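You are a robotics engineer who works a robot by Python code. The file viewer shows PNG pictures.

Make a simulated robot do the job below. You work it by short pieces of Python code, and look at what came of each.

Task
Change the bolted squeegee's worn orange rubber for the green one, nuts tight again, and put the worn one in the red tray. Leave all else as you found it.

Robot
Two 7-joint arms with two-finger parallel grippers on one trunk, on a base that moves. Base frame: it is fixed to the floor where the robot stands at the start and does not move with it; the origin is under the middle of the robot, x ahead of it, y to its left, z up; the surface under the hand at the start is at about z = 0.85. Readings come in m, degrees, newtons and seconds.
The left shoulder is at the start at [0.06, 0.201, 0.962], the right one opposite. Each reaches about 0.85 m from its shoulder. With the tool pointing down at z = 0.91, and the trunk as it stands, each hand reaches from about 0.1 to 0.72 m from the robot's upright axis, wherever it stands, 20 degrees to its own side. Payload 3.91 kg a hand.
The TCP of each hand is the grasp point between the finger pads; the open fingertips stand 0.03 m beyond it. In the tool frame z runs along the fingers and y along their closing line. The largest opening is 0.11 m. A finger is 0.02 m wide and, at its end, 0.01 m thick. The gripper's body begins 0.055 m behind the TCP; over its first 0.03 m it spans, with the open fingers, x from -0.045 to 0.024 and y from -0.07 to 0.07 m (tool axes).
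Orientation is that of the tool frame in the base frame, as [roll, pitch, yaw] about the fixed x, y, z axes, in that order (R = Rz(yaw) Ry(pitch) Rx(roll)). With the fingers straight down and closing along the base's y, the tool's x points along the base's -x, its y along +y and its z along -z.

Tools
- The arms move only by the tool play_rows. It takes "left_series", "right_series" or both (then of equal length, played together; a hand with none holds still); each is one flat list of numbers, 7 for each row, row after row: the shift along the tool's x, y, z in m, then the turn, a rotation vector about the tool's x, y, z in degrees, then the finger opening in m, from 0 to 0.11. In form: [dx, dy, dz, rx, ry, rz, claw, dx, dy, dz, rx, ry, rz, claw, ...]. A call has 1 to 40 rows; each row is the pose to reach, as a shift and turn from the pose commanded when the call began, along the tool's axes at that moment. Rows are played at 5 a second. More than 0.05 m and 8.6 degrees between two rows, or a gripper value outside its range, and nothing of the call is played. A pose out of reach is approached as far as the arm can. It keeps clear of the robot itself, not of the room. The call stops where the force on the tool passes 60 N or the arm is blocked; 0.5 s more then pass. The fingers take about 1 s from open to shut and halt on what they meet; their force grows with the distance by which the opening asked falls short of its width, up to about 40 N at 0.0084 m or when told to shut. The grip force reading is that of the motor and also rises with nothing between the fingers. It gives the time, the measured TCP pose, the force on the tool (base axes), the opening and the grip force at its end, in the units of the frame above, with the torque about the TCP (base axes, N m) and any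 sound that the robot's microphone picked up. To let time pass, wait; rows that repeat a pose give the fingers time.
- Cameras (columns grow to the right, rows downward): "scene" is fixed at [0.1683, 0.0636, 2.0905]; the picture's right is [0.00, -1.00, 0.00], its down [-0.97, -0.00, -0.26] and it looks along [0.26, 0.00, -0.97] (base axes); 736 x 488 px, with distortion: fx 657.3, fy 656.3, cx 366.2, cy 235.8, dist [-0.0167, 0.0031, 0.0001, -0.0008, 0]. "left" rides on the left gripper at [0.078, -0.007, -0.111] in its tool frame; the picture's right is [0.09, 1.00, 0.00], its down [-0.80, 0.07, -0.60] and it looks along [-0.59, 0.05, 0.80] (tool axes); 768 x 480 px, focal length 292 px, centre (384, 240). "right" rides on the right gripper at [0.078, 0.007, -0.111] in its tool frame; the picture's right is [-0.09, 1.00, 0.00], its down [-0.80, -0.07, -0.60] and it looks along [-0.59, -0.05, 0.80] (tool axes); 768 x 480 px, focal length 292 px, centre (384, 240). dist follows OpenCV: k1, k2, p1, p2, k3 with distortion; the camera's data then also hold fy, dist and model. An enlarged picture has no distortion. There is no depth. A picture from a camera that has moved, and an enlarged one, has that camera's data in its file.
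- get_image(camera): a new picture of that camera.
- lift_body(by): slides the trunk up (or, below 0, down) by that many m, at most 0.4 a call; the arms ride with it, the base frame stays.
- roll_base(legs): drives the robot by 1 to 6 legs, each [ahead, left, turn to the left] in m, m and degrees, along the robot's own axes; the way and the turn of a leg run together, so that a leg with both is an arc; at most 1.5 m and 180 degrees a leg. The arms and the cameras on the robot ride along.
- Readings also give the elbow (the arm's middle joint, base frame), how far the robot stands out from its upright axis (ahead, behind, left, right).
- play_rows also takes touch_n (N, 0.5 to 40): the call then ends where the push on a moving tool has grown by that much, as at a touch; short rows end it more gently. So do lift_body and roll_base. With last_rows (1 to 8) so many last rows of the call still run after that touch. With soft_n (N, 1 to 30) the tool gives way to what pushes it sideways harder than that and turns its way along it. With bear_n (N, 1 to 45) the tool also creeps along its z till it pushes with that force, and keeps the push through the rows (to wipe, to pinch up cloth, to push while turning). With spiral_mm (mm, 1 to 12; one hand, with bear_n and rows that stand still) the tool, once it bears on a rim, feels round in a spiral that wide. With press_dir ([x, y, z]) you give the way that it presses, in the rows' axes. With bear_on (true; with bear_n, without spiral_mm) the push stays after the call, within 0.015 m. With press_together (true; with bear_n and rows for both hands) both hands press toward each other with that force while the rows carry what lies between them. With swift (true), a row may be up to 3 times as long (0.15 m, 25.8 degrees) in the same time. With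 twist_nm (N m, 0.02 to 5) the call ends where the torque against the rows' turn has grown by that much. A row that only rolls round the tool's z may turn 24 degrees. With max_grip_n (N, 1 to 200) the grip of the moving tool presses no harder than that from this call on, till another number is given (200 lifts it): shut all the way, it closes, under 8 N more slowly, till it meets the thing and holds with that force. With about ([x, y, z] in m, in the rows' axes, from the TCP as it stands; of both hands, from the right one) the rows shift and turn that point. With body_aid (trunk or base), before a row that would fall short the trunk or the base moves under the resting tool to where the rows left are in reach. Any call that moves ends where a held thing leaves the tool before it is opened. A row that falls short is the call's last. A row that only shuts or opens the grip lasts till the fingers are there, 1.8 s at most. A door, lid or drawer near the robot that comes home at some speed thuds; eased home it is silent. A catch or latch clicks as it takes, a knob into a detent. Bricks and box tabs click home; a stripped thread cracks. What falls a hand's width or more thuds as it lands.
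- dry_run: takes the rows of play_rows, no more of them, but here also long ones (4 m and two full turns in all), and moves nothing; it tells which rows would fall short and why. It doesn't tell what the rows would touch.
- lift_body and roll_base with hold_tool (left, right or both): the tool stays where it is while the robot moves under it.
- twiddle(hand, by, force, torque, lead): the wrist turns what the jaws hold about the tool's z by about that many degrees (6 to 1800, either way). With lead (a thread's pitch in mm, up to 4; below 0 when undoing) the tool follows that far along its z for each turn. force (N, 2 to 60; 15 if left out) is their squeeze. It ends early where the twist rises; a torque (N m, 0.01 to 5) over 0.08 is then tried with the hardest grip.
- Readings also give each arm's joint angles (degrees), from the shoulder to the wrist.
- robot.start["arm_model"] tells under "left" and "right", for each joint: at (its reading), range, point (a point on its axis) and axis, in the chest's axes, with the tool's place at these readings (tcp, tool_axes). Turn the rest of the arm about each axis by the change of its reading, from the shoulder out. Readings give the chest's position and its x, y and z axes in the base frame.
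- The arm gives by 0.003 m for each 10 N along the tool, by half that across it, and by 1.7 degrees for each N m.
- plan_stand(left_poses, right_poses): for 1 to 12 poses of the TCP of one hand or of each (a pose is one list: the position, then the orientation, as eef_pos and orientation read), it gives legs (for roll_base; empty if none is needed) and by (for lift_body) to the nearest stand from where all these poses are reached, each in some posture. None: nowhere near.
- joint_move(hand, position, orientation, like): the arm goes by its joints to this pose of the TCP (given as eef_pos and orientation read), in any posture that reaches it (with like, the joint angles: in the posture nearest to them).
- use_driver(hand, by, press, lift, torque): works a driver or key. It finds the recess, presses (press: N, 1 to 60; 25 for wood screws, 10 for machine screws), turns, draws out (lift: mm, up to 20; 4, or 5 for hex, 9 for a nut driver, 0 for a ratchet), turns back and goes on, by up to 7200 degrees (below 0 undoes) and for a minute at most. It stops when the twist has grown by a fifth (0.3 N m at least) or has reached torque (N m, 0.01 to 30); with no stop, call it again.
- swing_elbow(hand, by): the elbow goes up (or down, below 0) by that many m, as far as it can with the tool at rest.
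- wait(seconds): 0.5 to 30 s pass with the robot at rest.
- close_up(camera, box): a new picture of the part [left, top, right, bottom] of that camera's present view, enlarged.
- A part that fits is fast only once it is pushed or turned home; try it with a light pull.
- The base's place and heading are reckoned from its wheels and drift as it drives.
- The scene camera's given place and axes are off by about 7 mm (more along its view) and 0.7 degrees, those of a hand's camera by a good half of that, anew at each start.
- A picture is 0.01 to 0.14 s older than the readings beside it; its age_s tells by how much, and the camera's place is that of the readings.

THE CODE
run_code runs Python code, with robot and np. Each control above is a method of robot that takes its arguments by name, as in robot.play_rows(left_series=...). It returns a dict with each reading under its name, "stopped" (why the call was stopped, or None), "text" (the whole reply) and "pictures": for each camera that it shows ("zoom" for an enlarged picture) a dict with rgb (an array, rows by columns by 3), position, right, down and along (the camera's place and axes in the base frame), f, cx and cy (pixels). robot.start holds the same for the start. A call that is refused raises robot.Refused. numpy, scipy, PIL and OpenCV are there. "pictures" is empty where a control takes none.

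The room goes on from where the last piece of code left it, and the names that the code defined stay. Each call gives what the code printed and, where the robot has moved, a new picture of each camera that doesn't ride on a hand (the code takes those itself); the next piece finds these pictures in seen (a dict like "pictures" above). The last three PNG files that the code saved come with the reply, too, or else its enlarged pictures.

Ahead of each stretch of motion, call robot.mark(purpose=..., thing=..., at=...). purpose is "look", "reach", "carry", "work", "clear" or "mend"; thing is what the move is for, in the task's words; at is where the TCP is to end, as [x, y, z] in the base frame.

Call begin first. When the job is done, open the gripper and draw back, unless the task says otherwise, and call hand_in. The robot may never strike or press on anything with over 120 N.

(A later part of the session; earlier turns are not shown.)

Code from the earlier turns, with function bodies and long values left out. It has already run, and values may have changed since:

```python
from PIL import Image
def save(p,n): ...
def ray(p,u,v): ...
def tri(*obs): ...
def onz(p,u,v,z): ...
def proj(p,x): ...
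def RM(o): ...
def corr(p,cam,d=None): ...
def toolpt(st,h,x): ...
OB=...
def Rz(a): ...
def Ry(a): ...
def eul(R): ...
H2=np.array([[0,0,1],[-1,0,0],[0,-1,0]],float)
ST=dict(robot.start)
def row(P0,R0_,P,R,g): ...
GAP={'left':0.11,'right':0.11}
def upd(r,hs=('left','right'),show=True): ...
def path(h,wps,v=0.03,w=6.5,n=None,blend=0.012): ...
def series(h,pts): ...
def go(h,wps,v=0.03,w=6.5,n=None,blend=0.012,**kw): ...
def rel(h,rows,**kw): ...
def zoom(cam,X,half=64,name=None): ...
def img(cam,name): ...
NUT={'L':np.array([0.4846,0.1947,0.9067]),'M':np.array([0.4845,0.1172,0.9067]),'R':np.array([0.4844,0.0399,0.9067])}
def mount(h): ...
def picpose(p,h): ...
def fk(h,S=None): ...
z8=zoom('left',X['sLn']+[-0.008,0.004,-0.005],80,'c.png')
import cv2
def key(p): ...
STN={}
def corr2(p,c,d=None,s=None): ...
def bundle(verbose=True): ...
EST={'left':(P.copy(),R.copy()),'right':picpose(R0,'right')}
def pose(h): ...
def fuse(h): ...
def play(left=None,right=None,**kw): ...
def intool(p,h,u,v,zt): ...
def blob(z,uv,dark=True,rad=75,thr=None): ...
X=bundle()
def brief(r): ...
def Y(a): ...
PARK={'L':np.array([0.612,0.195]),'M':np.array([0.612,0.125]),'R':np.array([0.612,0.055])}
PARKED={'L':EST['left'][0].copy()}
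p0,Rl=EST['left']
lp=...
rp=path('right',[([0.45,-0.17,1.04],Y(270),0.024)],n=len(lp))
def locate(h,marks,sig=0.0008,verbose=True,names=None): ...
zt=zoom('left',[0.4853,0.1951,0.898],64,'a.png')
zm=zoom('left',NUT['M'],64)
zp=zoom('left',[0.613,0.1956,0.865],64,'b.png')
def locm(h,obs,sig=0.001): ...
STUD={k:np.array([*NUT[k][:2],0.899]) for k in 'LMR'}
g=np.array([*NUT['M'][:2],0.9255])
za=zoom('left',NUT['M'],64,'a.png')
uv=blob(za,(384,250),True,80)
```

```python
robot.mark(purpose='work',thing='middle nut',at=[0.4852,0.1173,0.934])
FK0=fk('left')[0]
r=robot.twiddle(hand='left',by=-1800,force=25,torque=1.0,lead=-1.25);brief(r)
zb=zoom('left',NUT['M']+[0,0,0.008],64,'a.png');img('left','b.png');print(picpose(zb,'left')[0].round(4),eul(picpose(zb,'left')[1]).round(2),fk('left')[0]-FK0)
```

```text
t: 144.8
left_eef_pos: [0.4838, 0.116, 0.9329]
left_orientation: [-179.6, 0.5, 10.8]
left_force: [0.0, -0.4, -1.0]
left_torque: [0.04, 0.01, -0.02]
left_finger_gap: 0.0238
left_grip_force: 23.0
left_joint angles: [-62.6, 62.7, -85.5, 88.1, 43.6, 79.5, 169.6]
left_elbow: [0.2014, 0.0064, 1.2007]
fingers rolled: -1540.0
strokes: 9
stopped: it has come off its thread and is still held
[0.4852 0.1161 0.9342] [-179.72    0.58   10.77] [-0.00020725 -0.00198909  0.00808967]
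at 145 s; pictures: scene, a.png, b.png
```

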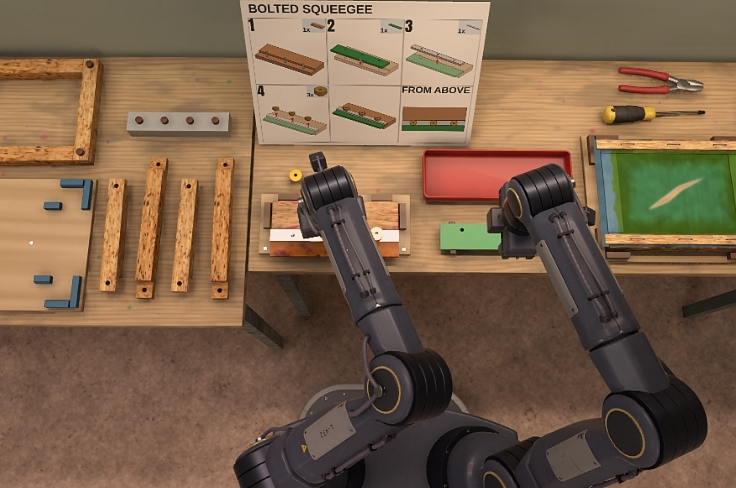

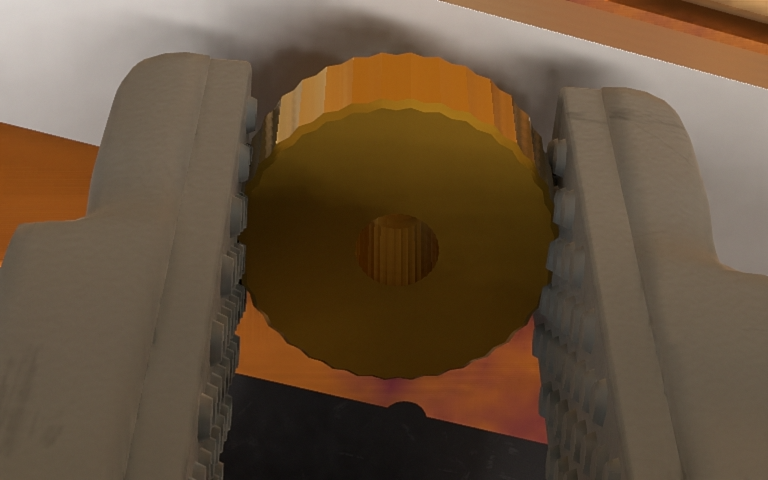

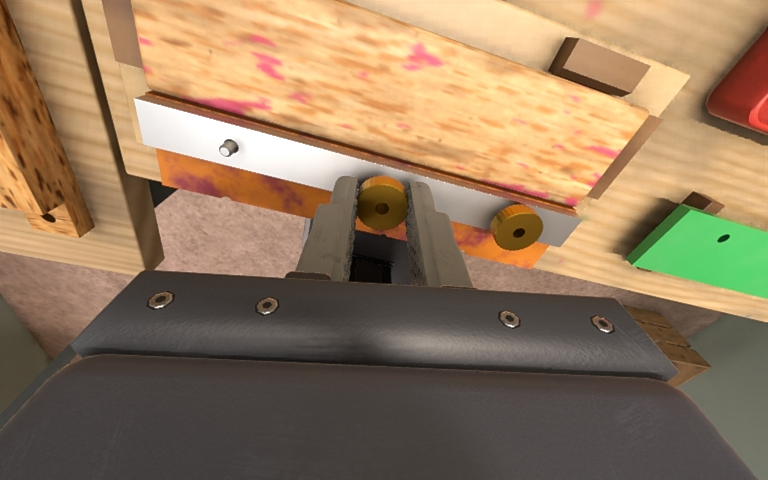

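```python
EST['left']=fuse('left');GAP['left']=0.0
zq1=zoom('left',STUD['L'],64,'c.png');zq2=zoom('left',NUT['R'],64);uvq2=blob(zq2,(384,245),True,85);print(uvq2,intool(zb,'left',398,250,0.0191).round(4))
p0=EST['left'][0]
robot.mark(purpose='carry',thing='middle nut',at=[*PARK['M'],0.884])
go('left',[(p0+[0,0,0.02],Y(367),0),([0.545,0.12,0.96],Y(330),0),([*PARK['M'],0.94],Y(290),0),([*PARK['M'],0.888],Y(280),0)],v=0.022,w=8,blend=0.006,max_grip_n=20)
r=go('left',[([*PARK['M'],0.880],Y(280),0)],v=0.002,touch_n=2.5)
assert r['stopped']
p0,Rl=EST['left'];PARKED['M']=p0.copy()
robot.mark(purpose='clear',thing='middle nut',at=list(p0+[0,0,0.05]))
play(left=[(p0,Rl,0.04)])
robot.mark(purpose='reach',thing='right nut',at=[0.4851,0.0396,0.9255])
go('left',[(p0+[0,0,0.03],Y(277),0.04),([0.59,0.11,0.96],Y(255),0.04),([0.4851,0.0396,0.968],Y(188),0.04),([0.4851,0.0396,0.942],Y(180),0.04)],v=0.022,w=8,blend=0.006)
zm=zoom('left',NUT['R'],64);uvm=blob(zm,(384,245),True,80);print(uvm)
zt=zoom('left',STUD['M'],64,'a.png');zt2=zoom('left',STUD['L'],64,'b.png');zsc=zoom('left',X['scrR'],64);uvs=blob(zsc,(384,245),False,60);print(uvs)
```

```text
(390.45404803408866, 240.01021692814254) [-0.0003  0.0001  0.0191]
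t 148.8 stopped: None
left [0.6108, 0.1242, 0.8901] [-179.7, -0.2, -80.0] F [0.6, -0.3, 0.2] T [0.04, 0.0, 0.02] gap 0.0238 23.1 q [-36.1, 63.9, -59.3, 58.0, 31.4, 77.1, 92.4]
{"left joints allow a turn about the tool's z of": [290.0, -90.0]}
  est [0.612 0.125 0.888] fused [0.6113 0.1241 0.8892] tilt [ 0.04 -0.41 -0.01] fk [0.611  0.1242 0.8897]
t 150.8 stopped: stopped in row 7 (left hand): the force on the tool changed by as much as was asked; the commanded pose now lies on the row's line, as far along as the tool got
left [0.6102, 0.1242, 0.883] [-179.7, -0.2, -80.0] F [-0.1, 0.1, -0.4] T [-0.01, 0.01, -0.02] gap 0.0238 23.2 q [-36.3, 64.9, -60.5, 58.5, 33.0, 76.7, 91.5]
{"left joints allow a turn about the tool's z of": [290.0, -90.0], 'stopped in row 7 (left hand)': "the force on the tool changed by as much as was asked; the commanded pose now lies on the row's line, as far along as the tool got"}
  est [0.6114 0.1249 0.883 ] fused [0.6114 0.1249 0.883 ] tilt [ 0.17 -0.26  0.01] fk [0.611  0.1245 0.8828]
t 151.6 stopped: None
left [0.6102, 0.1237, 0.8833] [-179.8, 0.0, -79.9] F [1.1, 0.6, 1.2] T [0.0, -0.01, 0.0] gap 0.0403 0.0 q [-36.3, 64.9, -60.5, 58.4, 32.9, 76.8, 91.6]
{'left_mean force': [0.14, -0.12, -0.37], 'right_mean force': [0.34, 0.29, 0.08], "left joints allow a turn about the tool's z of": [290.0, -90.0]}
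  est [0.6114 0.1249 0.883 ] fused [0.6113 0.1242 0.8836] tilt [-0.08 -0.08 -0.  ] fk [0.6111 0.1244 0.8834]
t 155.6 stopped: None
left [0.4857, 0.0398, 0.9413] [-180.0, -0.3, 179.9] F [0.3, -0.4, -0.6] T [-0.02, 0.01, 0.0] gap 0.0403 0.0 q [-53.8, 43.8, -44.0, 82.1, 10.3, 70.1, 13.2]
{"left joints allow a turn about the tool's z of": [210.0, -190.0]}
  est [0.4851 0.0396 0.942 ] fused [0.4855 0.0398 0.9424] tilt [ 0.01  0.19 -0.14] fk [0.4849 0.0392 0.9427]
(384.4655345491049, 220.535817857342)
(370.8810798181895, 242.97848434645934)
at 156 s; pictures: scene, c.png, a.png, b.png
```

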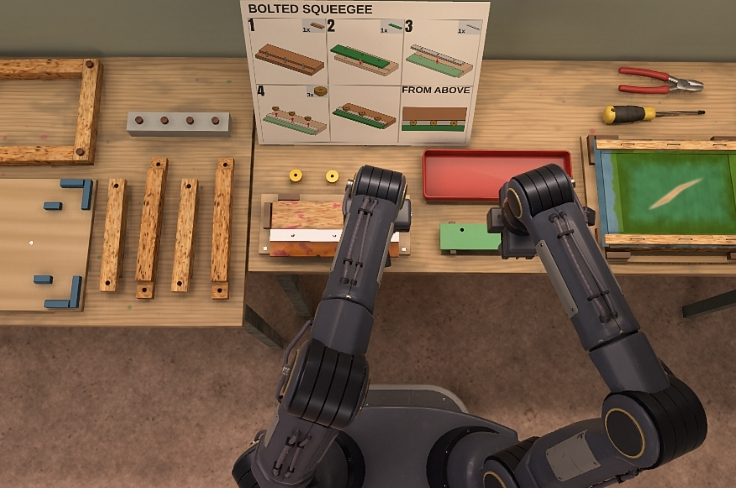

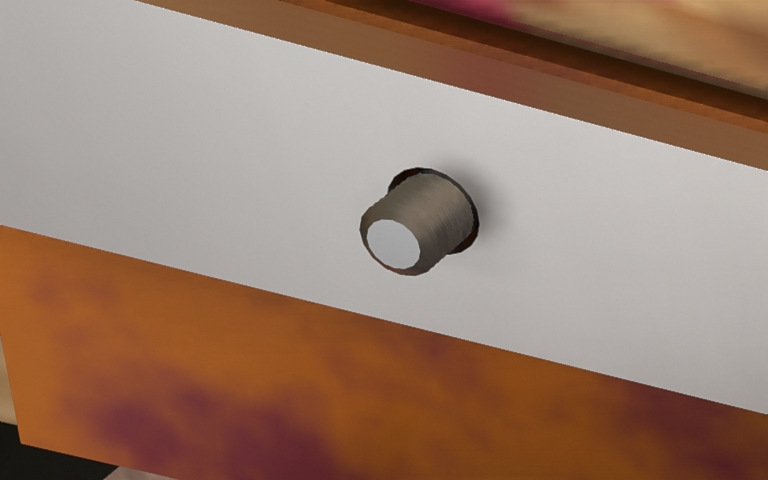

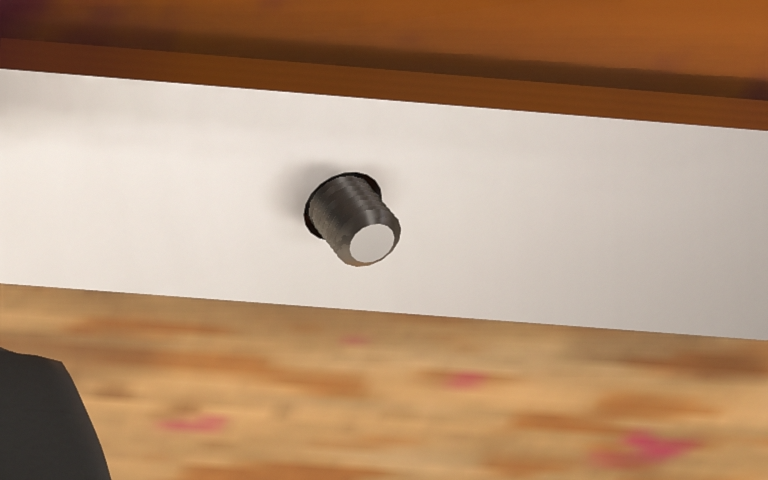

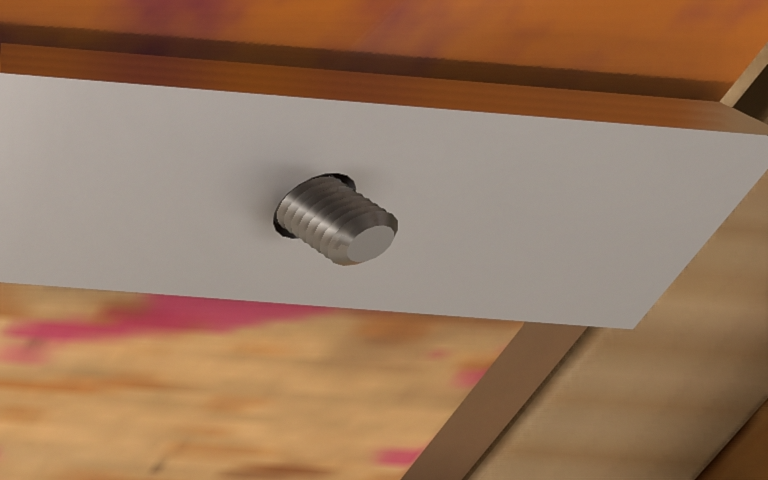

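```python
OB['nutR']+=[(zq2,'left',*uvq2),(zm,'left',*uvm)];OB['scrR']+=[(zsc,'left',*uvs)]
OB['studL']=[(zq1,'left',393.5,244),(zt2,'left',370,243)];OB['sLf']+=[(zt2,'left',634,329)];OB['rLn']+=[(zq1,'left',21,443)]
X=bundle()
P,R=picpose(zm,'left');EST['left']=(P+STN[key(zm)],R);print(EST['left'][0])
for k in 'LMR': NUT[k]=X['nut'+k].copy();STUD[k]=np.array([*NUT[k][:2],X['studL'][2]])
print('studM',onz(corr2(zt,'left'),372,243.5,X['studL'][2]))
g=np.array([*NUT['R'][:2],0.9255])
assert np.linalg.norm(EST['left'][0][:2]-g[:2])<0.003
play(left=path('left',[(g,Y(180),0.034)],v=0.01)+[(g,Y(180),0.0)],max_grip_n=200)
za=zoom('left',NUT['R'],64,'a.png');uv=blob(za,(384,250),True,80);print(uv,intool(za,'left',*uv,0.0191).round(4))
```

```text
left [ 0.4  1.1 12.2] [0.07 0.15 0.2 ]
right [-2.3 -0.9  1.6] [-0.58 -0.11  0.07]
scene [ 0.8  5.7 19.3] [ 0.08  0.27 -0.3 ]
[0.2958 0.3301 1.1261] [ 0.5 -1.   0.8]
[ 0.3628 -0.0589  1.1811] [-0.8 -0.2  0.2]
[0.4054 0.1879 1.0673] [ 0.  -0.6  0.5]
[0.4065 0.1876 1.0365] [-0.4  0.3 -0.8]
[0.4078 0.0331 1.0548] [0.5 0.4 0.5]
[0.5616 0.1371 1.0444] [ 0.1  0.5 -0.1]
[0.563  0.2045 1.0396] [ 0.2  0.6 -0.8]
nutR [0.485  0.0396 0.906 ]
nutM [0.4852 0.1172 0.9063]
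nutL [0.4853 0.1949 0.9063]
scrR [ 0.4667 -0.0143  0.8628]
scrL [0.4665 0.2487 0.8624]
sRf [ 0.4962 -0.0022  0.8912]
sRn [ 0.4744 -0.0025  0.891 ]
sLn [0.4744 0.2366 0.8916]
sLf [0.4963 0.2363 0.8919]
rRn [ 0.4476 -0.0026  0.8832]
rLn [0.4476 0.2367 0.8833]
gh3 [ 0.5035 -0.2796  0.8708]
gRf [ 0.5153 -0.3214  0.8708]
gRn [ 0.4656 -0.3207  0.8707]
gLn [ 0.4656 -0.0818  0.8708]
studL [0.4859 0.1944 0.8998]
[('kn', 'right', [-0.1, 0.5]), ('nutR', 'scene', [-0.2, 0.5]), ('nutR', 'left', [0.5, -0.3]), ('nutR', 'left', [-0.4, 1.1]), ('nutM', 'left', [0.5, -0.0]), ('sRn', 'left', [-0.6, 0.2]), ('sLf', 'right', [0.5, 0.1]), ('sLf', 'left', [-0.2, -0.5]), ('sLf', 'left', [0.0, -0.7])]
[0.4858203  0.04019315 0.94403162]
studM [0.4859 0.1165 0.8998]
t 157.3 stopped: None
left [0.4851, 0.0393, 0.9226] [-179.9, 0.0, -179.8] F [-0.1, -1.8, 2.3] T [-0.01, 0.05, 0.0] gap 0.0245 40.3 q [-53.2, 44.8, -43.3, 84.1, 10.9, 66.8, 13.1]
{"left joints allow a turn about the tool's z of": [210.0, -190.0]}
  est [0.485  0.0396 0.9255] fused [0.485  0.039  0.9239] tilt [-0.15 -0.09  0.09] fk [0.4846 0.0379 0.9243]
(372.78831519806556, 250.28827963871697) [-0.0009 -0.      0.0191]
at 157 s; pictures: scene, a.png
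```

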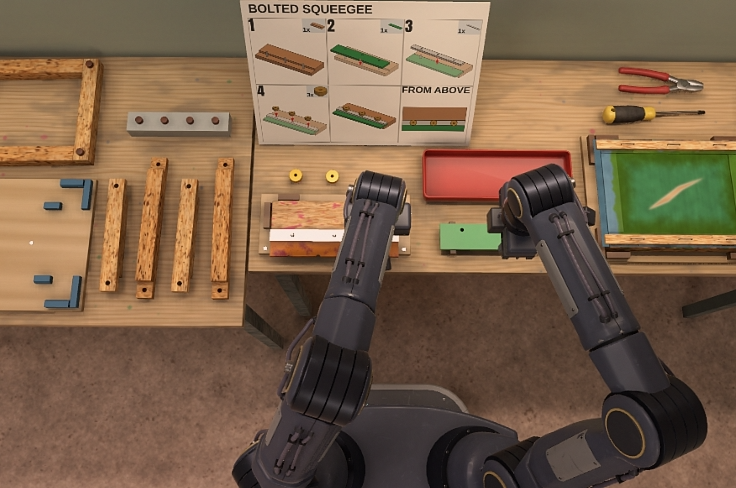

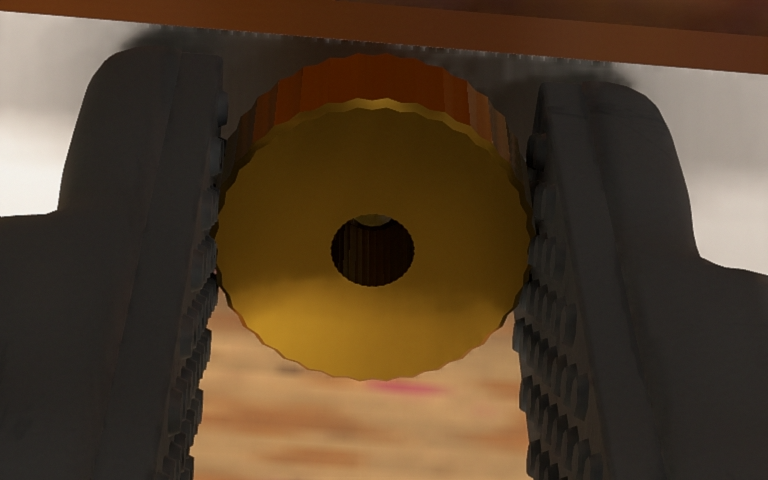

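```python
robot.mark(purpose='work',thing='right nut',at=[0.485,0.0396,0.934])
FK0=fk('left')[0]
r=robot.twiddle(hand='left',by=-1800,force=25,torque=1.0,lead=-1.25);brief(r)
zb=zoom('left',NUT['R']+[0,0,0.008],64,'a.png');save(zm,'b.png');save(zsc,'c.png');print(picpose(zb,'left')[0].round(4),eul(picpose(zb,'left')[1]).round(2),fk('left')[0]-FK0)
print([(key(z),z['age_s']) for z in(zm,zt,zt2,zsc)])
```

```text
t: 223.8
left_eef_pos: [0.4831, 0.0373, 0.9358]
left_orientation: [-179.6, 0.3, -8.2]
left_force: [0.1, 0.1, -0.6]
left_torque: [-0.03, -0.01, 0.02]
left_finger_gap: 0.025
left_grip_force: 23.5
left_joint angles: [-64.7, 57.2, -69.4, 82.4, 32.8, 75.6, 169.4]
left_elbow: [0.1794, 0.0255, 1.2212]
fingers rolled: -1610.0
strokes: 10
stopped: it has come off its thread and is still held
[0.4851 0.038  0.9346] [-179.54    0.5    -8.31] [-0.00165999 -0.00323523  0.01021878]
[((np.float64(0.4078), np.float64(0.0331), np.float64(1.0548)), 0.03), ((np.float64(0.4078), np.float64(0.0331), np.float64(1.0548)), 0.03), ((np.float64(0.4078), np.float64(0.0331), np.float64(1.0548)), 0.03), ((np.float64(0.4078), np.float64(0.0331), np.float64(1.0548)), 0.03)]
at 224 s; pictures: scene, a.png, b.png, c.png
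```

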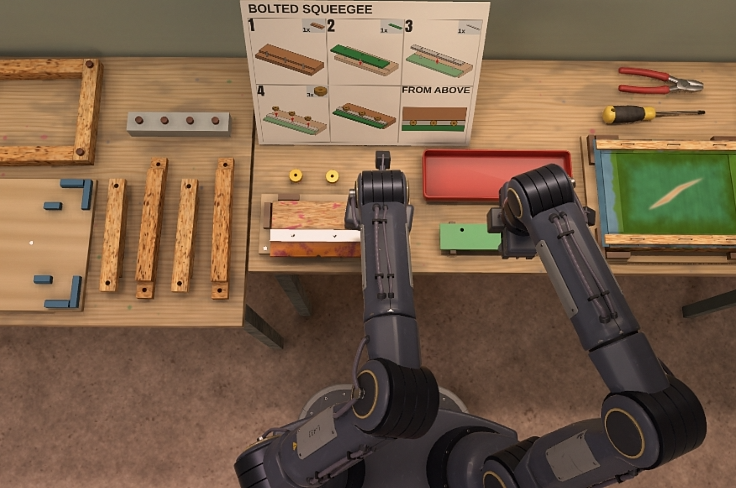

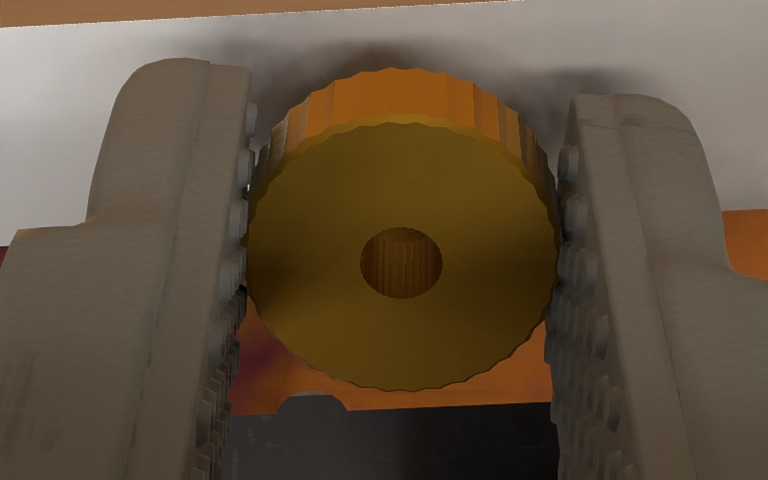

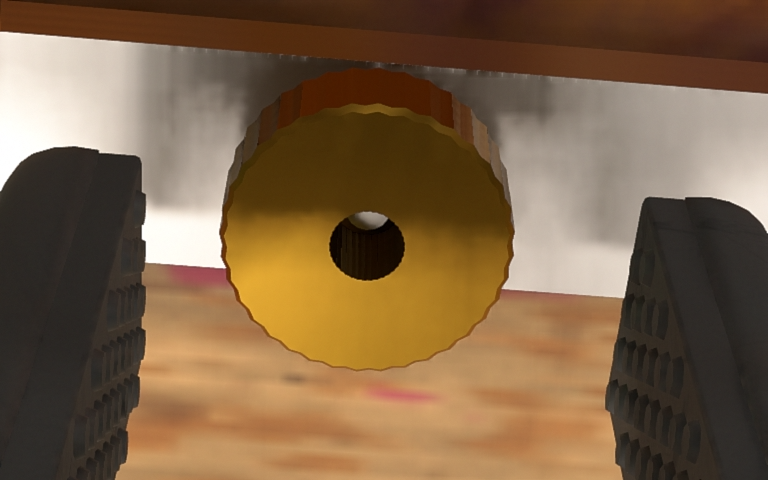

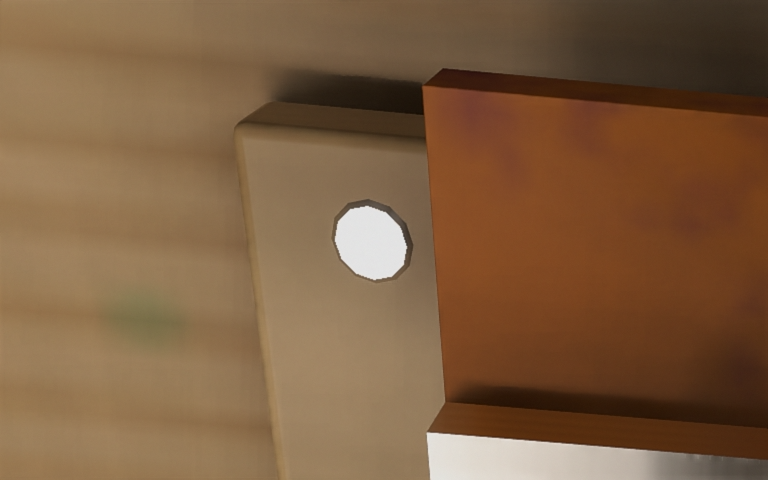

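```python
OB['nutR'][-1]=(zm,'left',367.5,246);OB['sRn']+=[(zsc,'left',426.5,432)];OB['rRn']+=[(zsc,'left',423,85.5)]
X=bundle()
for k in 'LMR': NUT[k]=X['nut'+k].copy();STUD[k]=np.array([*NUT[k][:2],X['studL'][2]])
print('studM',onz(corr2(zt,'left'),372,243.5,X['studL'][2]))
EST['left']=fuse('left');GAP['left']=0.0
p0=EST['left'][0]
robot.mark(purpose='carry',thing='right nut',at=[*PARK['R'],0.884])
go('left',[(p0+[0,0,0.02],Y(348),0),([0.545,0.046,0.96],Y(315),0),([*PARK['R'],0.94],Y(278),0),([*PARK['R'],0.888],Y(270),0)],v=0.022,w=8,blend=0.006,max_grip_n=20)
r=go('left',[([*PARK['R'],0.879],Y(270),0)],v=0.002,touch_n=2.5)
assert r['stopped']
p0,Rl=EST['left'];PARKED['R']=p0.copy()
robot.mark(purpose='clear',thing='right nut',at=list(p0+[0,0,0.05]))
play(left=[(p0,Rl,0.04)])
SG=np.array([0.4852,0.112,0.9145])
robot.mark(purpose='reach',thing='clamp strip',at=list(SG))
go('left',[(p0+[0,0,0.03],Y(270),0.04),([0.59,0.065,0.955],Y(270),0.04),([*SG[:2],0.96],Y(270),0.04),([*SG[:2],0.932],Y(270),0.04)],v=0.022,w=8,blend=0.006)
img('left','c.png');zt=zoom('left',STUD['M'],64,'a.png');zt2=zoom('left',STUD['R'],64,'b.png')
```

```text
left [ 0.6  0.8 12.1] [-0.05  0.06  0.22]
right [-2.4  0.3  1.8] [-0.16 -0.11  0.11]
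scene [ 2.5  3.8 18.4] [-0.02  0.19 -0.25]
[0.2958 0.3301 1.1261] [ 0.2 -0.7  0.5]
[ 0.3628 -0.0589  1.1811] [ 0.  -0.6  0.4]
[0.4054 0.1879 1.0673] [-0.1 -0.6  0.7]
[0.4065 0.1876 1.0365] [-0.5  0.2 -0.6]
[0.4078 0.0331 1.0548] [-0.2  0.9 -0.5]
[0.5616 0.1371 1.0444] [0.2 0.4 0.2]
[0.563  0.2045 1.0396] [ 0.3  0.5 -0.5]
nutR [0.4851 0.0392 0.9062]
nutM [0.4852 0.117  0.9064]
nutL [0.4853 0.1949 0.9063]
scrR [ 0.4663 -0.0141  0.8621]
scrL [0.4665 0.2488 0.8623]
sRf [ 0.496  -0.0025  0.8912]
sRn [ 0.4742 -0.0028  0.8911]
sLn [0.4744 0.2366 0.8915]
sLf [0.496  0.2364 0.8916]
rRn [ 0.4473 -0.0028  0.8833]
rLn [0.4476 0.2367 0.8835]
gh3 [ 0.5032 -0.2801  0.8699]
gRf [ 0.5149 -0.3219  0.8698]
gRn [ 0.4653 -0.3213  0.8698]
gLn [ 0.4655 -0.0821  0.8699]
studL [0.4853 0.1949 0.8988]
[('kn', 'right', [-0.1, 0.4]), ('nutR', 'left', [0.4, 0.1]), ('nutM', 'left', [0.4, 0.1]), ('sRn', 'left', [-0.6, 0.3]), ('sLf', 'right', [0.5, -0.2])]
studM [0.4853 0.1171 0.8988]
t 227.4 stopped: None
left [0.6123, 0.0551, 0.8871] [-179.9, 0.1, -89.7] F [0.3, 0.4, 0.4] T [-0.02, 0.02, 0.0] gap 0.025 20.5 q [-37.2, 65.0, -49.0, 52.2, 23.8, 78.1, 94.2]
{"left joints allow a turn about the tool's z of": [290.0, -90.0]}
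  est [0.612 0.055 0.888] fused [0.6125 0.0546 0.8874] tilt [ 0.09 -0.17  0.31] fk [0.6109 0.0535 0.8877]
t 229.2 stopped: stopped in row 6 (left hand): the force on the tool changed by as much as was asked; the commanded pose now lies on the row's line, as far along as the tool got
left [0.6122, 0.056, 0.8824] [-179.8, 0.1, -89.7] F [0.4, 0.1, 0.1] T [-0.03, 0.0, 0.02] gap 0.025 20.0 q [-37.1, 65.3, -48.8, 52.5, 23.9, 77.5, 94.2]
{"left joints allow a turn about the tool's z of": [290.0, -90.0], 'stopped in row 6 (left hand)': "the force on the tool changed by as much as was asked; the commanded pose now lies on the row's line, as far along as the tool got"}
  est [0.6125 0.0561 0.8824] fused [0.6125 0.0561 0.8824] tilt [ 0.2  -0.19  0.27] fk [0.6111 0.0529 0.8829]
t 229.9 stopped: None
left [0.6122, 0.0558, 0.8826] [-179.8, 0.2, -89.7] F [-0.5, 0.2, 0.1] T [-0.01, -0.03, 0.0] gap 0.0397 0.0 q [-37.1, 65.4, -48.8, 52.4, 23.9, 77.6, 94.3]
{'left_mean force': [0.01, 0.1, -0.49], 'right_mean force': [0.12, 0.28, -0.11], "left joints allow a turn about the tool's z of": [290.0, -90.0]}
  est [0.6125 0.0561 0.8824] fused [0.6125 0.0559 0.8827] tilt [ 0.04  0.06 -0.01] fk [0.6109 0.0525 0.8826]
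t 233.0 stopped: None
left [0.4852, 0.1119, 0.9329] [-179.8, -0.3, -90.2] F [0.1, -0.7, -0.1] T [-0.01, -0.01, 0.02] gap 0.0397 0.1 q [-54.2, 42.7, -56.1, 87.8, 15.9, 67.9, 89.4]
{"left joints allow a turn about the tool's z of": [300.0, -110.0]}
  est [0.4852 0.112  0.932 ] fused [0.4859 0.1116 0.9335] tilt [-0.2  -0.02 -0.24] fk [0.4843 0.1092 0.9328]
at 233 s; pictures: scene, c.png, a.png, b.png
```

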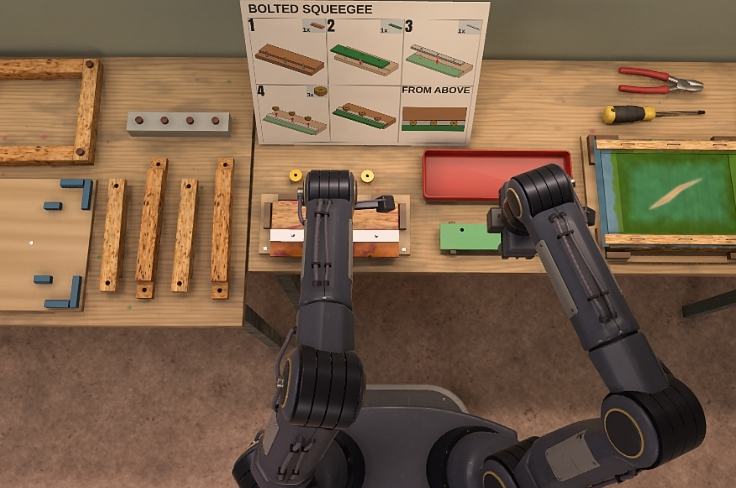

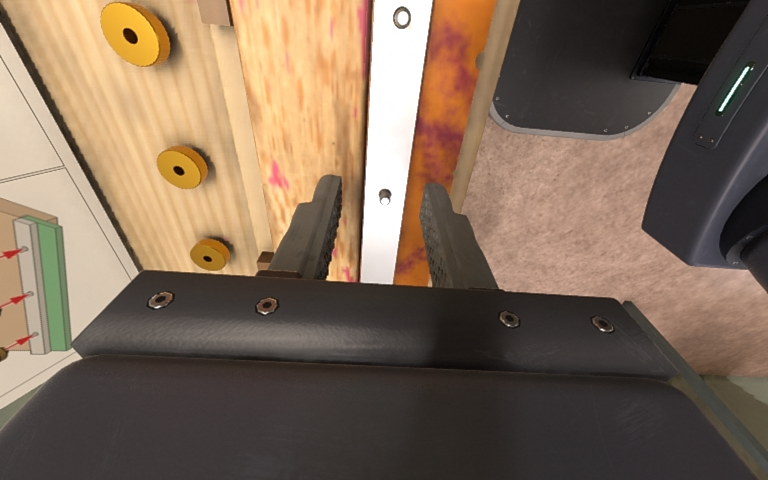

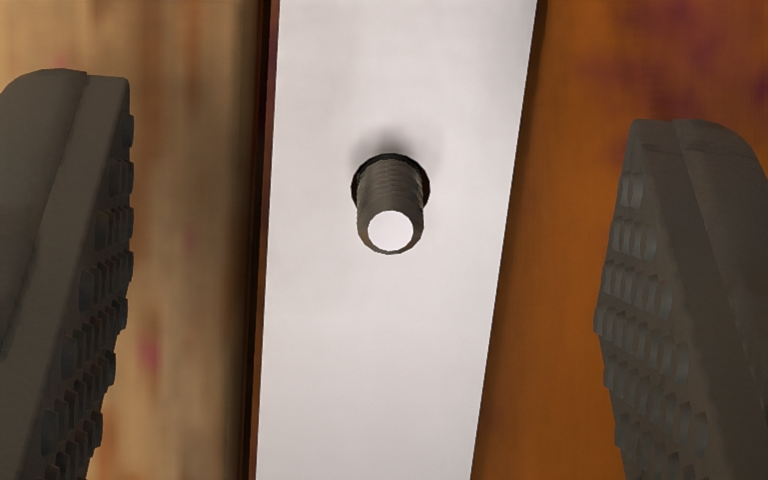

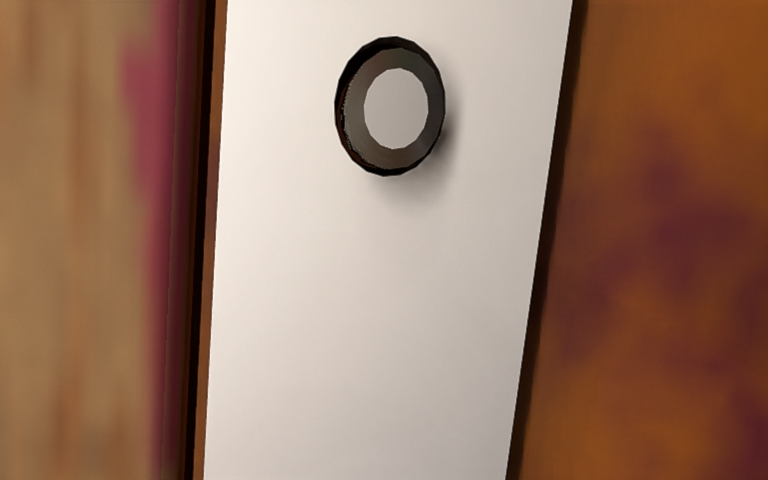

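```python
EST['left']=locm('left',[(zt,STUD['M'],(390.5,231)),(zt2,STUD['R'],(396,108.5))])
PN={}
tiles=[]
for k in 'LMR':
    z=zoom('left',[*PARKED[k][:2],0.8645],64);uv=blob(z,proj(corr2(z,'left'),[*PARKED[k][:2],0.8645]),True,{'L':55,'M':65,'R':90}[k]);PN[k]=onz(corr2(z,'left'),*uv,0.8645);print(k,PARKED[k].round(4),PN[k])
    t=z['rgb'].copy();cv2.drawMarker(t,(int(uv[0]),int(uv[1])),(0,255,0),cv2.MARKER_CROSS,14,1);tiles.append(t[110:370,254:514])
Image.fromarray(np.hstack(tiles)).save('c.png')
RS=Y(270-0.07)
assert np.linalg.norm(EST['left'][0][:2]-SG[:2])<0.003
play(left=path('left',[(SG,RS,0.031)],v=0.008)+[(SG,RS,0.0)],max_grip_n=200)
zg1=zoom('left',STUD['M'],64,'a.png');zg2=zoom('left',STUD['R'],64,'b.png')
```

```text
located [0.4871 0.1122 0.9336] [0.06, 0.08]
L [0.6138 0.1956 0.8837] [0.614  0.1959 0.8645]
M [0.6114 0.1249 0.883 ] [0.6122 0.1245 0.8645]
R [0.6125 0.0561 0.8824] [0.6128 0.056  0.8645]
t 234.8 stopped: None
left [0.4845, 0.1112, 0.9132] [-179.8, -0.1, -90.1] F [-0.2, 1.4, 5.5] T [0.06, -0.05, 0.0] gap 0.0215 39.8 q [-53.6, 43.8, -55.4, 89.9, 16.5, 64.8, 89.0]
{"left joints allow a turn about the tool's z of": [300.0, -110.0]}
  est [0.4852 0.112  0.9145] fused [0.4846 0.1108 0.9143] tilt [-0.15 -0.15  0.01] fk [0.4825 0.1096 0.9146]
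at 235 s; pictures: scene, c.png, a.png, b.png
```

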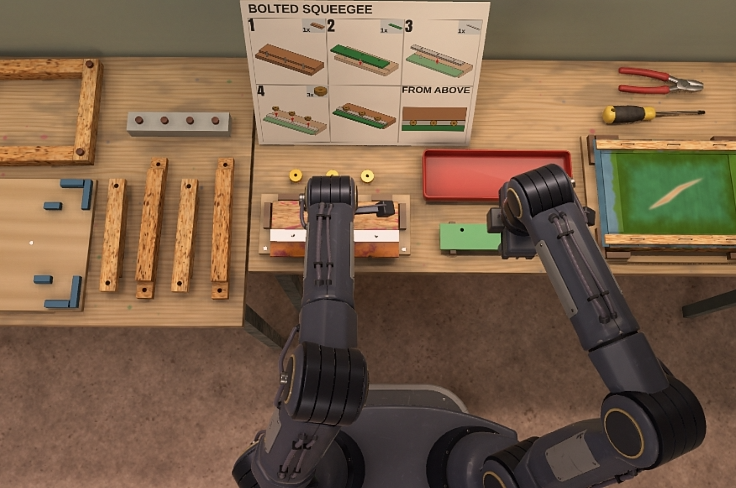

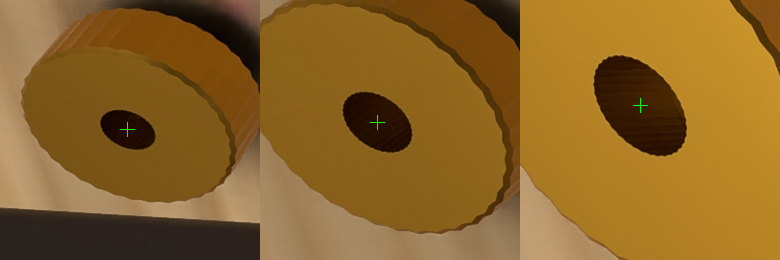

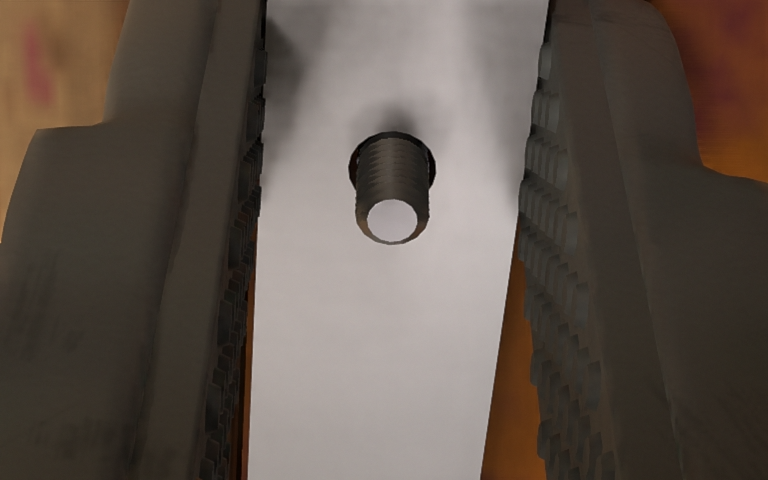

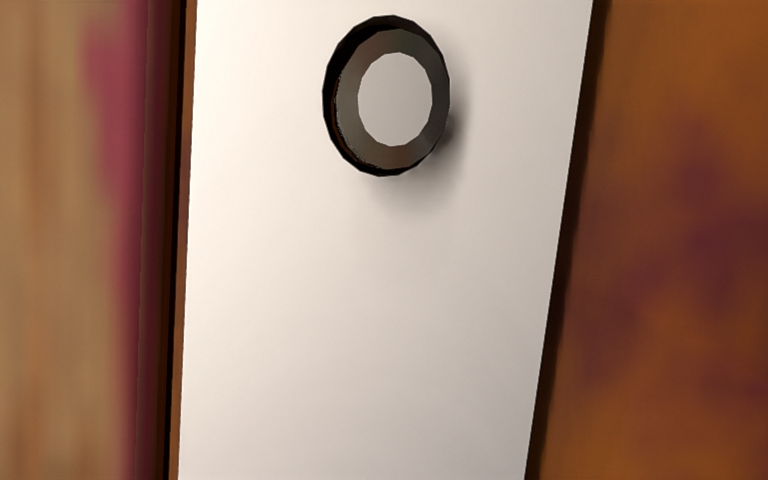

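```python
SEAT=locm('left',[(zg1,STUD['M'],(392.5,221)),(zg2,STUD['R'],(395,99.5))]);print(eul(SEAT[1]))
robot.mark(purpose='carry',thing='clamp strip',at=[0.4852,0.35,0.99])
pts=[(SG+[0,0,d],RS,0) for d in(0.002,0.005,0.009,0.013,0.018,0.024)]
play(left=pts)
zh1=zoom('left',STUD['M']+[0,0,0.012],64,'a.png');zh2=zoom('left',STUD['R'],64,'b.png');img('left','c.png')
```

```text
located [0.4852 0.1121 0.9154] [0.04, 0.02]
[-179.85386047   -0.14980097  -90.05572692]
t 236.5 stopped: None
left [0.4847, 0.1113, 0.9359] [179.9, -0.2, -90.1] F [-0.5, -0.3, -0.6] T [-0.02, -0.01, 0.01] gap 0.0215 39.9 q [-54.7, 42.2, -56.3, 87.8, 15.3, 68.5, 90.0]
{"left joints allow a turn about the tool's z of": [300.0, -110.0]}
  est [0.4852 0.112  0.9385] fused [0.4842 0.1116 0.9378] tilt [-0.09  0.04 -0.06] fk [0.4821 0.1097 0.9369]
at 236 s; pictures: scene, a.png, b.png, c.png
```

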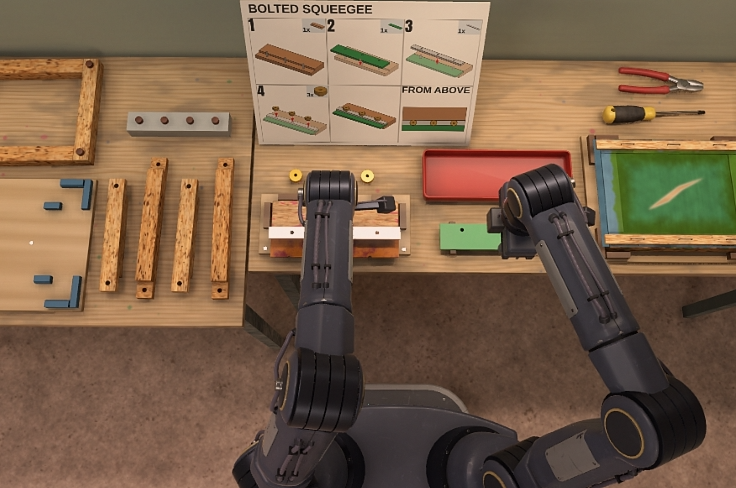

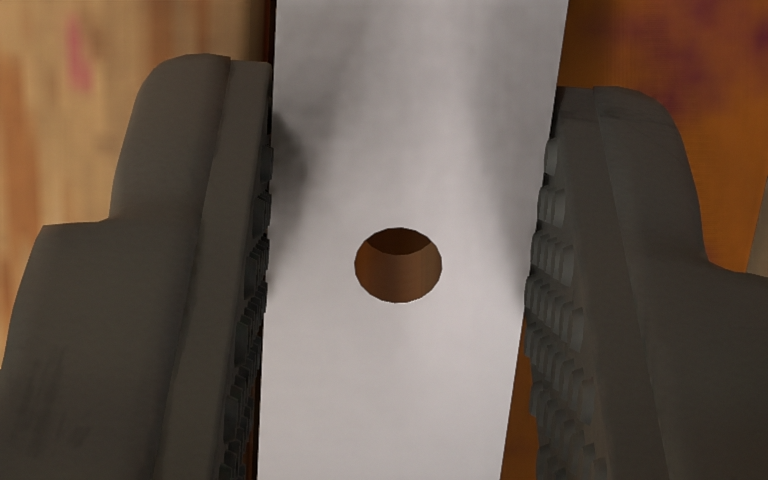

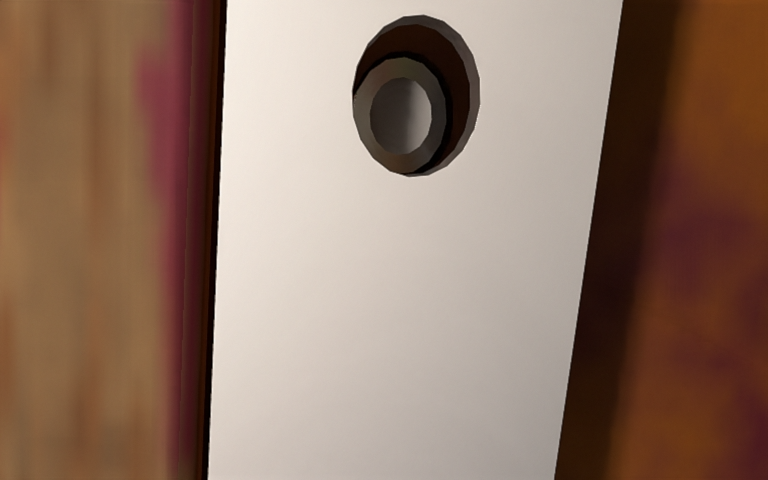

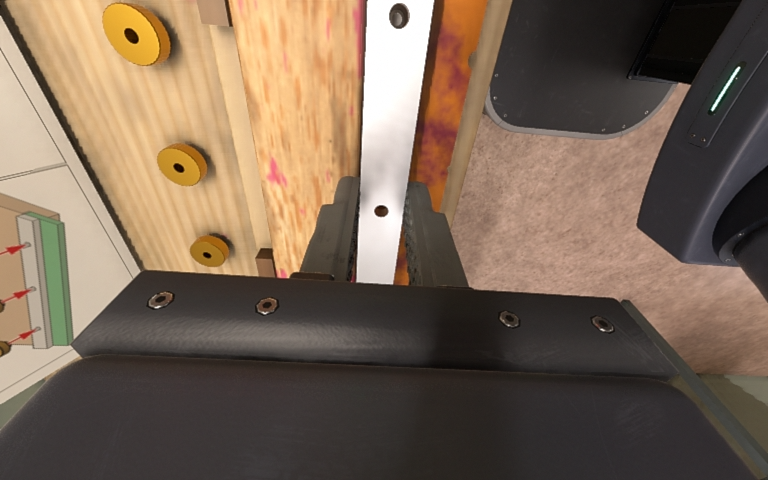

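```python
def vert(p,c,uv,xy):
    o,d=ray(corr2(p,c),*uv);t=((np.array(xy)-o[:2])@d[:2])/(d[:2]@d[:2]);return (o+d*t).round(4)
c=corr2(zsc,'left');a=onz(c,423,85.5,0.8833);print('rubber top',a,'bottom',vert(zsc,'left',(443,69),a[:2]))
a=onz(c,272,102,0.8497);print('jig bottom',a,'top',vert(zsc,'left',(233,129),a[:2]))
c=corr2(z8,'left');a=onz(c,376,55,0.8835);print('rubber top',a,'bottom',vert(z8,'left',(355,34),a[:2]))
a=onz(c,476,75,0.8497);print('jig bottom',a,'top',vert(z8,'left',(509,104),a[:2]))
def intoolx(p,h,u,v,xt):
    P,R=picpose(p,h);o,d=ray(corr(p,h),u,v);o=R.T@(o-P);d=R.T@d
    return (o+d*(xt-o[0])/d[0]).round(4)
for uv in[(270,63),(190,54),(150,68),(125,110),(108,218),(44,226),(0,400)]: print(uv,intoolx(zh1,'left',*uv,0.01))
WAIT=np.array([0.4852,0.35,0.99])
PRE=np.array([0.40,0.117,0.881])
rp=path('right',[([0.43,-0.03,1.0],Ry(58)@H2,0.02),([0.40,0.10,0.93],Ry(15)@H2,0.016),(PRE,H2,0.015)],v=0.025,w=6,blend=0.012)
lp=path('left',[(SG+[0,0.02,0.05],RS,0),(WAIT,RS,0)],v=0.03)
print(len(lp),len(rp));lp=lp+[lp[-1]]*(len(rp)-len(lp))
print(robot.dry_run(left_series=series('left',lp),right_series=series('right',rp))['text'])
```

```text
rubber top [ 0.4471 -0.0027  0.8833] bottom [ 0.4472 -0.0026  0.8757]
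jig bottom [ 0.4566 -0.0261  0.8497] top [ 0.4566 -0.0261  0.8625]
rubber top [0.4476 0.2367 0.8835] bottom [0.4476 0.2367 0.8756]
jig bottom [0.4569 0.2608 0.8497] top [0.4569 0.2608 0.8616]
(270, 63) [ 0.01   -0.0116  0.0296]
(190, 54) [ 0.01   -0.0181  0.0301]
(150, 68) [ 0.01   -0.0209  0.0269]
(125, 110) [ 0.01   -0.0219  0.0193]
(108, 218) [ 0.01   -0.0209  0.0029]
(44, 226) [ 0.01   -0.025   0.0012]
(0, 400) [ 0.01   -0.0241 -0.019 ]
12 21
every row is in reach
at 236 s; pictures: scene
```

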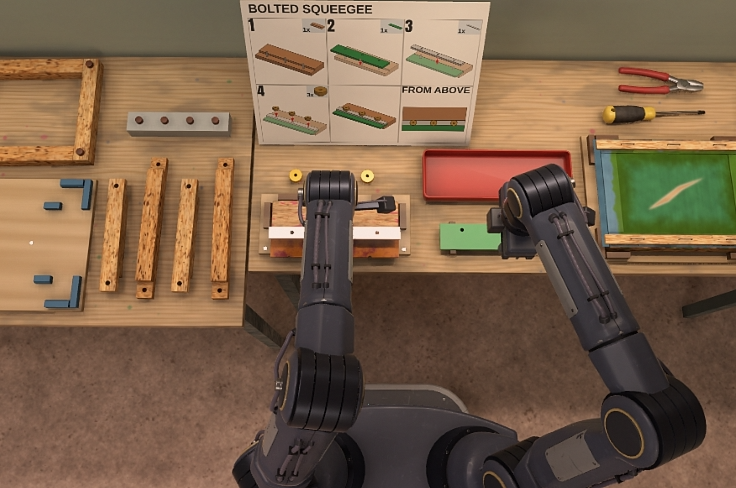

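```python
rp=path('right',[([0.43,-0.03,1.0],Ry(58)@H2,0.014),([0.40,0.10,0.93],Ry(15)@H2,0.014),(PRE,H2,0.014)],v=0.025,w=6,blend=0.012)
rp=[(p,R,0.014) for p,R,g in rp]
robot.mark(purpose='reach',thing='worn orange rubber',at=[0.431,0.117,0.8805])
play(left=lp,right=rp);print(ST['right_elbow'],ST['left_elbow'])
Rp=img('right','a.png');zt=zoom('right',STUD['M'],64,'b.png')
r=robot.close_up(camera='scene',box=[273,195,395,276]);zsA=r['pictures']['zoom'];save(zsA,'c.png')
```

```text
t 241.8 stopped: None
left [0.4838, 0.3487, 0.9879] [179.9, -0.3, -90.1] F [0.1, -0.1, -1.5] T [-0.02, -0.02, -0.01] gap 0.0215 40.3 q [-31.2, 30.6, -61.3, 78.0, 8.7, 77.5, 64.4]
right [0.3988, 0.115, 0.8828] [-90.2, -0.2, -90.1] F [-0.1, 0.5, 0.1] T [0.0, 0.01, 0.02] gap 0.0139 0.0 q [-70.9, 67.3, -7.4, 114.9, -112.1, 84.4, 74.3]
{"left joints allow a turn about the tool's z of": [260.0, -130.0], "right joints allow a turn about the tool's z of": [120.0, -250.0]}
  est [0.4852 0.35   0.99  ] fused [0.484  0.3485 0.9889] tilt [-0.19  0.09 -0.13] fk [0.4816 0.3485 0.9903]
  est [0.4   0.117 0.881] fused [0.3982 0.1143 0.8823] tilt [-0.24  0.06 -0.14] fk [0.3968 0.1138 0.8837]
[0.163, 0.0314, 1.1804] [0.2042, 0.2184, 1.2623]
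at 242 s; pictures: scene, a.png, b.png, c.png
```

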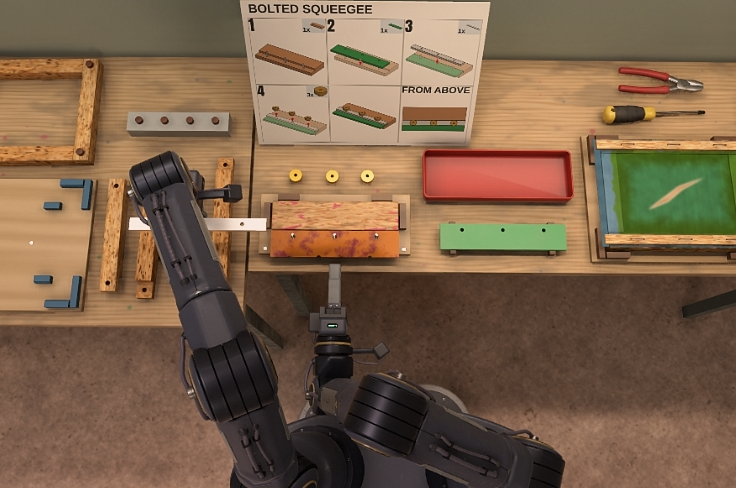

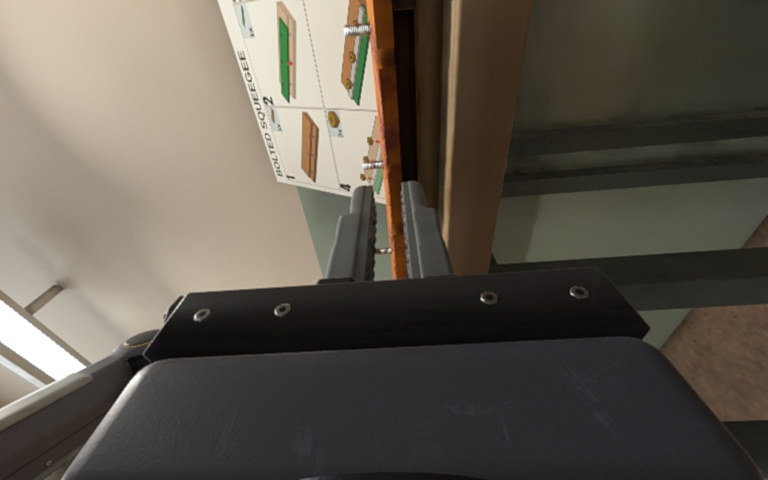

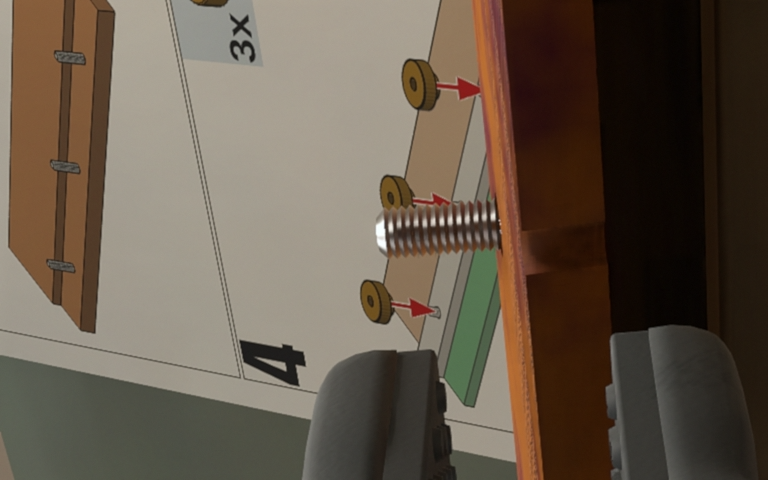

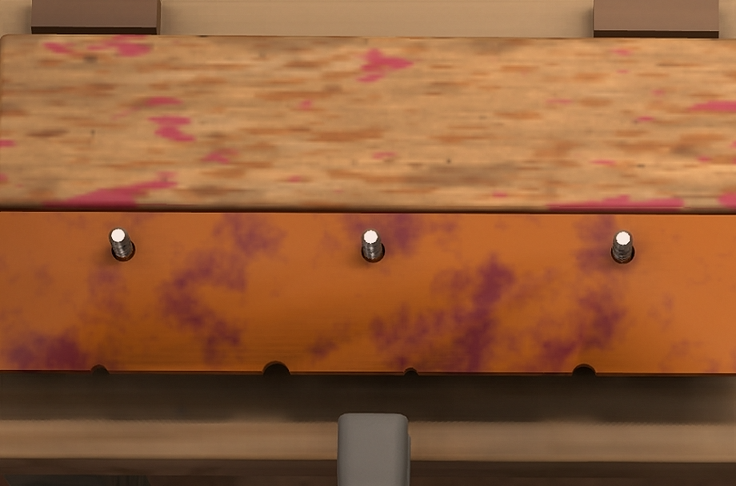

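```python
zt2=zoom('right',STUD['R'],64,'a.png')
P,R=picpose(zt,'right');print(P.round(4),proj(corr(zt,'right'),STUD['M']),proj(corr(zt2,'right'),STUD['R']))
def onx(p,u,v,x):
    o,d=ray(p,u,v);return (o+d*(x-o[0])/d[0]).round(4)
c=corr(zt,'right')
for uv in[(519,200),(604,200),(526,300),(609,300)]: print(uv,onx(c,*uv,0.4474))
print('jig top',onx(c,703,200,0.458))
for uv in[(435,350),(611,333)]: print(uv,intoolx(zt,'right',*uv,0.01))
print('tip by scene',onz(corr(zsA,'scene'),373,414,0.897),[onz(corr(zsA,'scene'),*uv,0.8988) for uv in[(118,235),(371,237),(624,239)]])
r=robot.close_up(camera='scene',box=[415,145,585,260]);zsB=r['pictures']['zoom'];save(zsB,'c.png')
```

```text
[0.3976 0.1137 0.8819] [385.84461709 241.50578754] [386.71254343 202.4418833 ]
(519, 200) [0.4474 0.0988 0.8818]
(604, 200) [0.4474 0.0995 0.8738]
(526, 300) [0.4474 0.1089 0.8819]
(609, 300) [0.4474 0.1096 0.8738]
jig top [0.458  0.1045 0.8636]
(435, 350) [ 0.01   -0.0078  0.0293]
(611, 333) [0.01   0.0075 0.0297]
tip by scene [0.4292 0.1147 0.897 ] [array([0.4847, 0.1941, 0.8988]), array([0.4846, 0.1162, 0.8988]), array([0.4844, 0.0383, 0.8988])]
at 242 s; pictures: a.png, c.png
```

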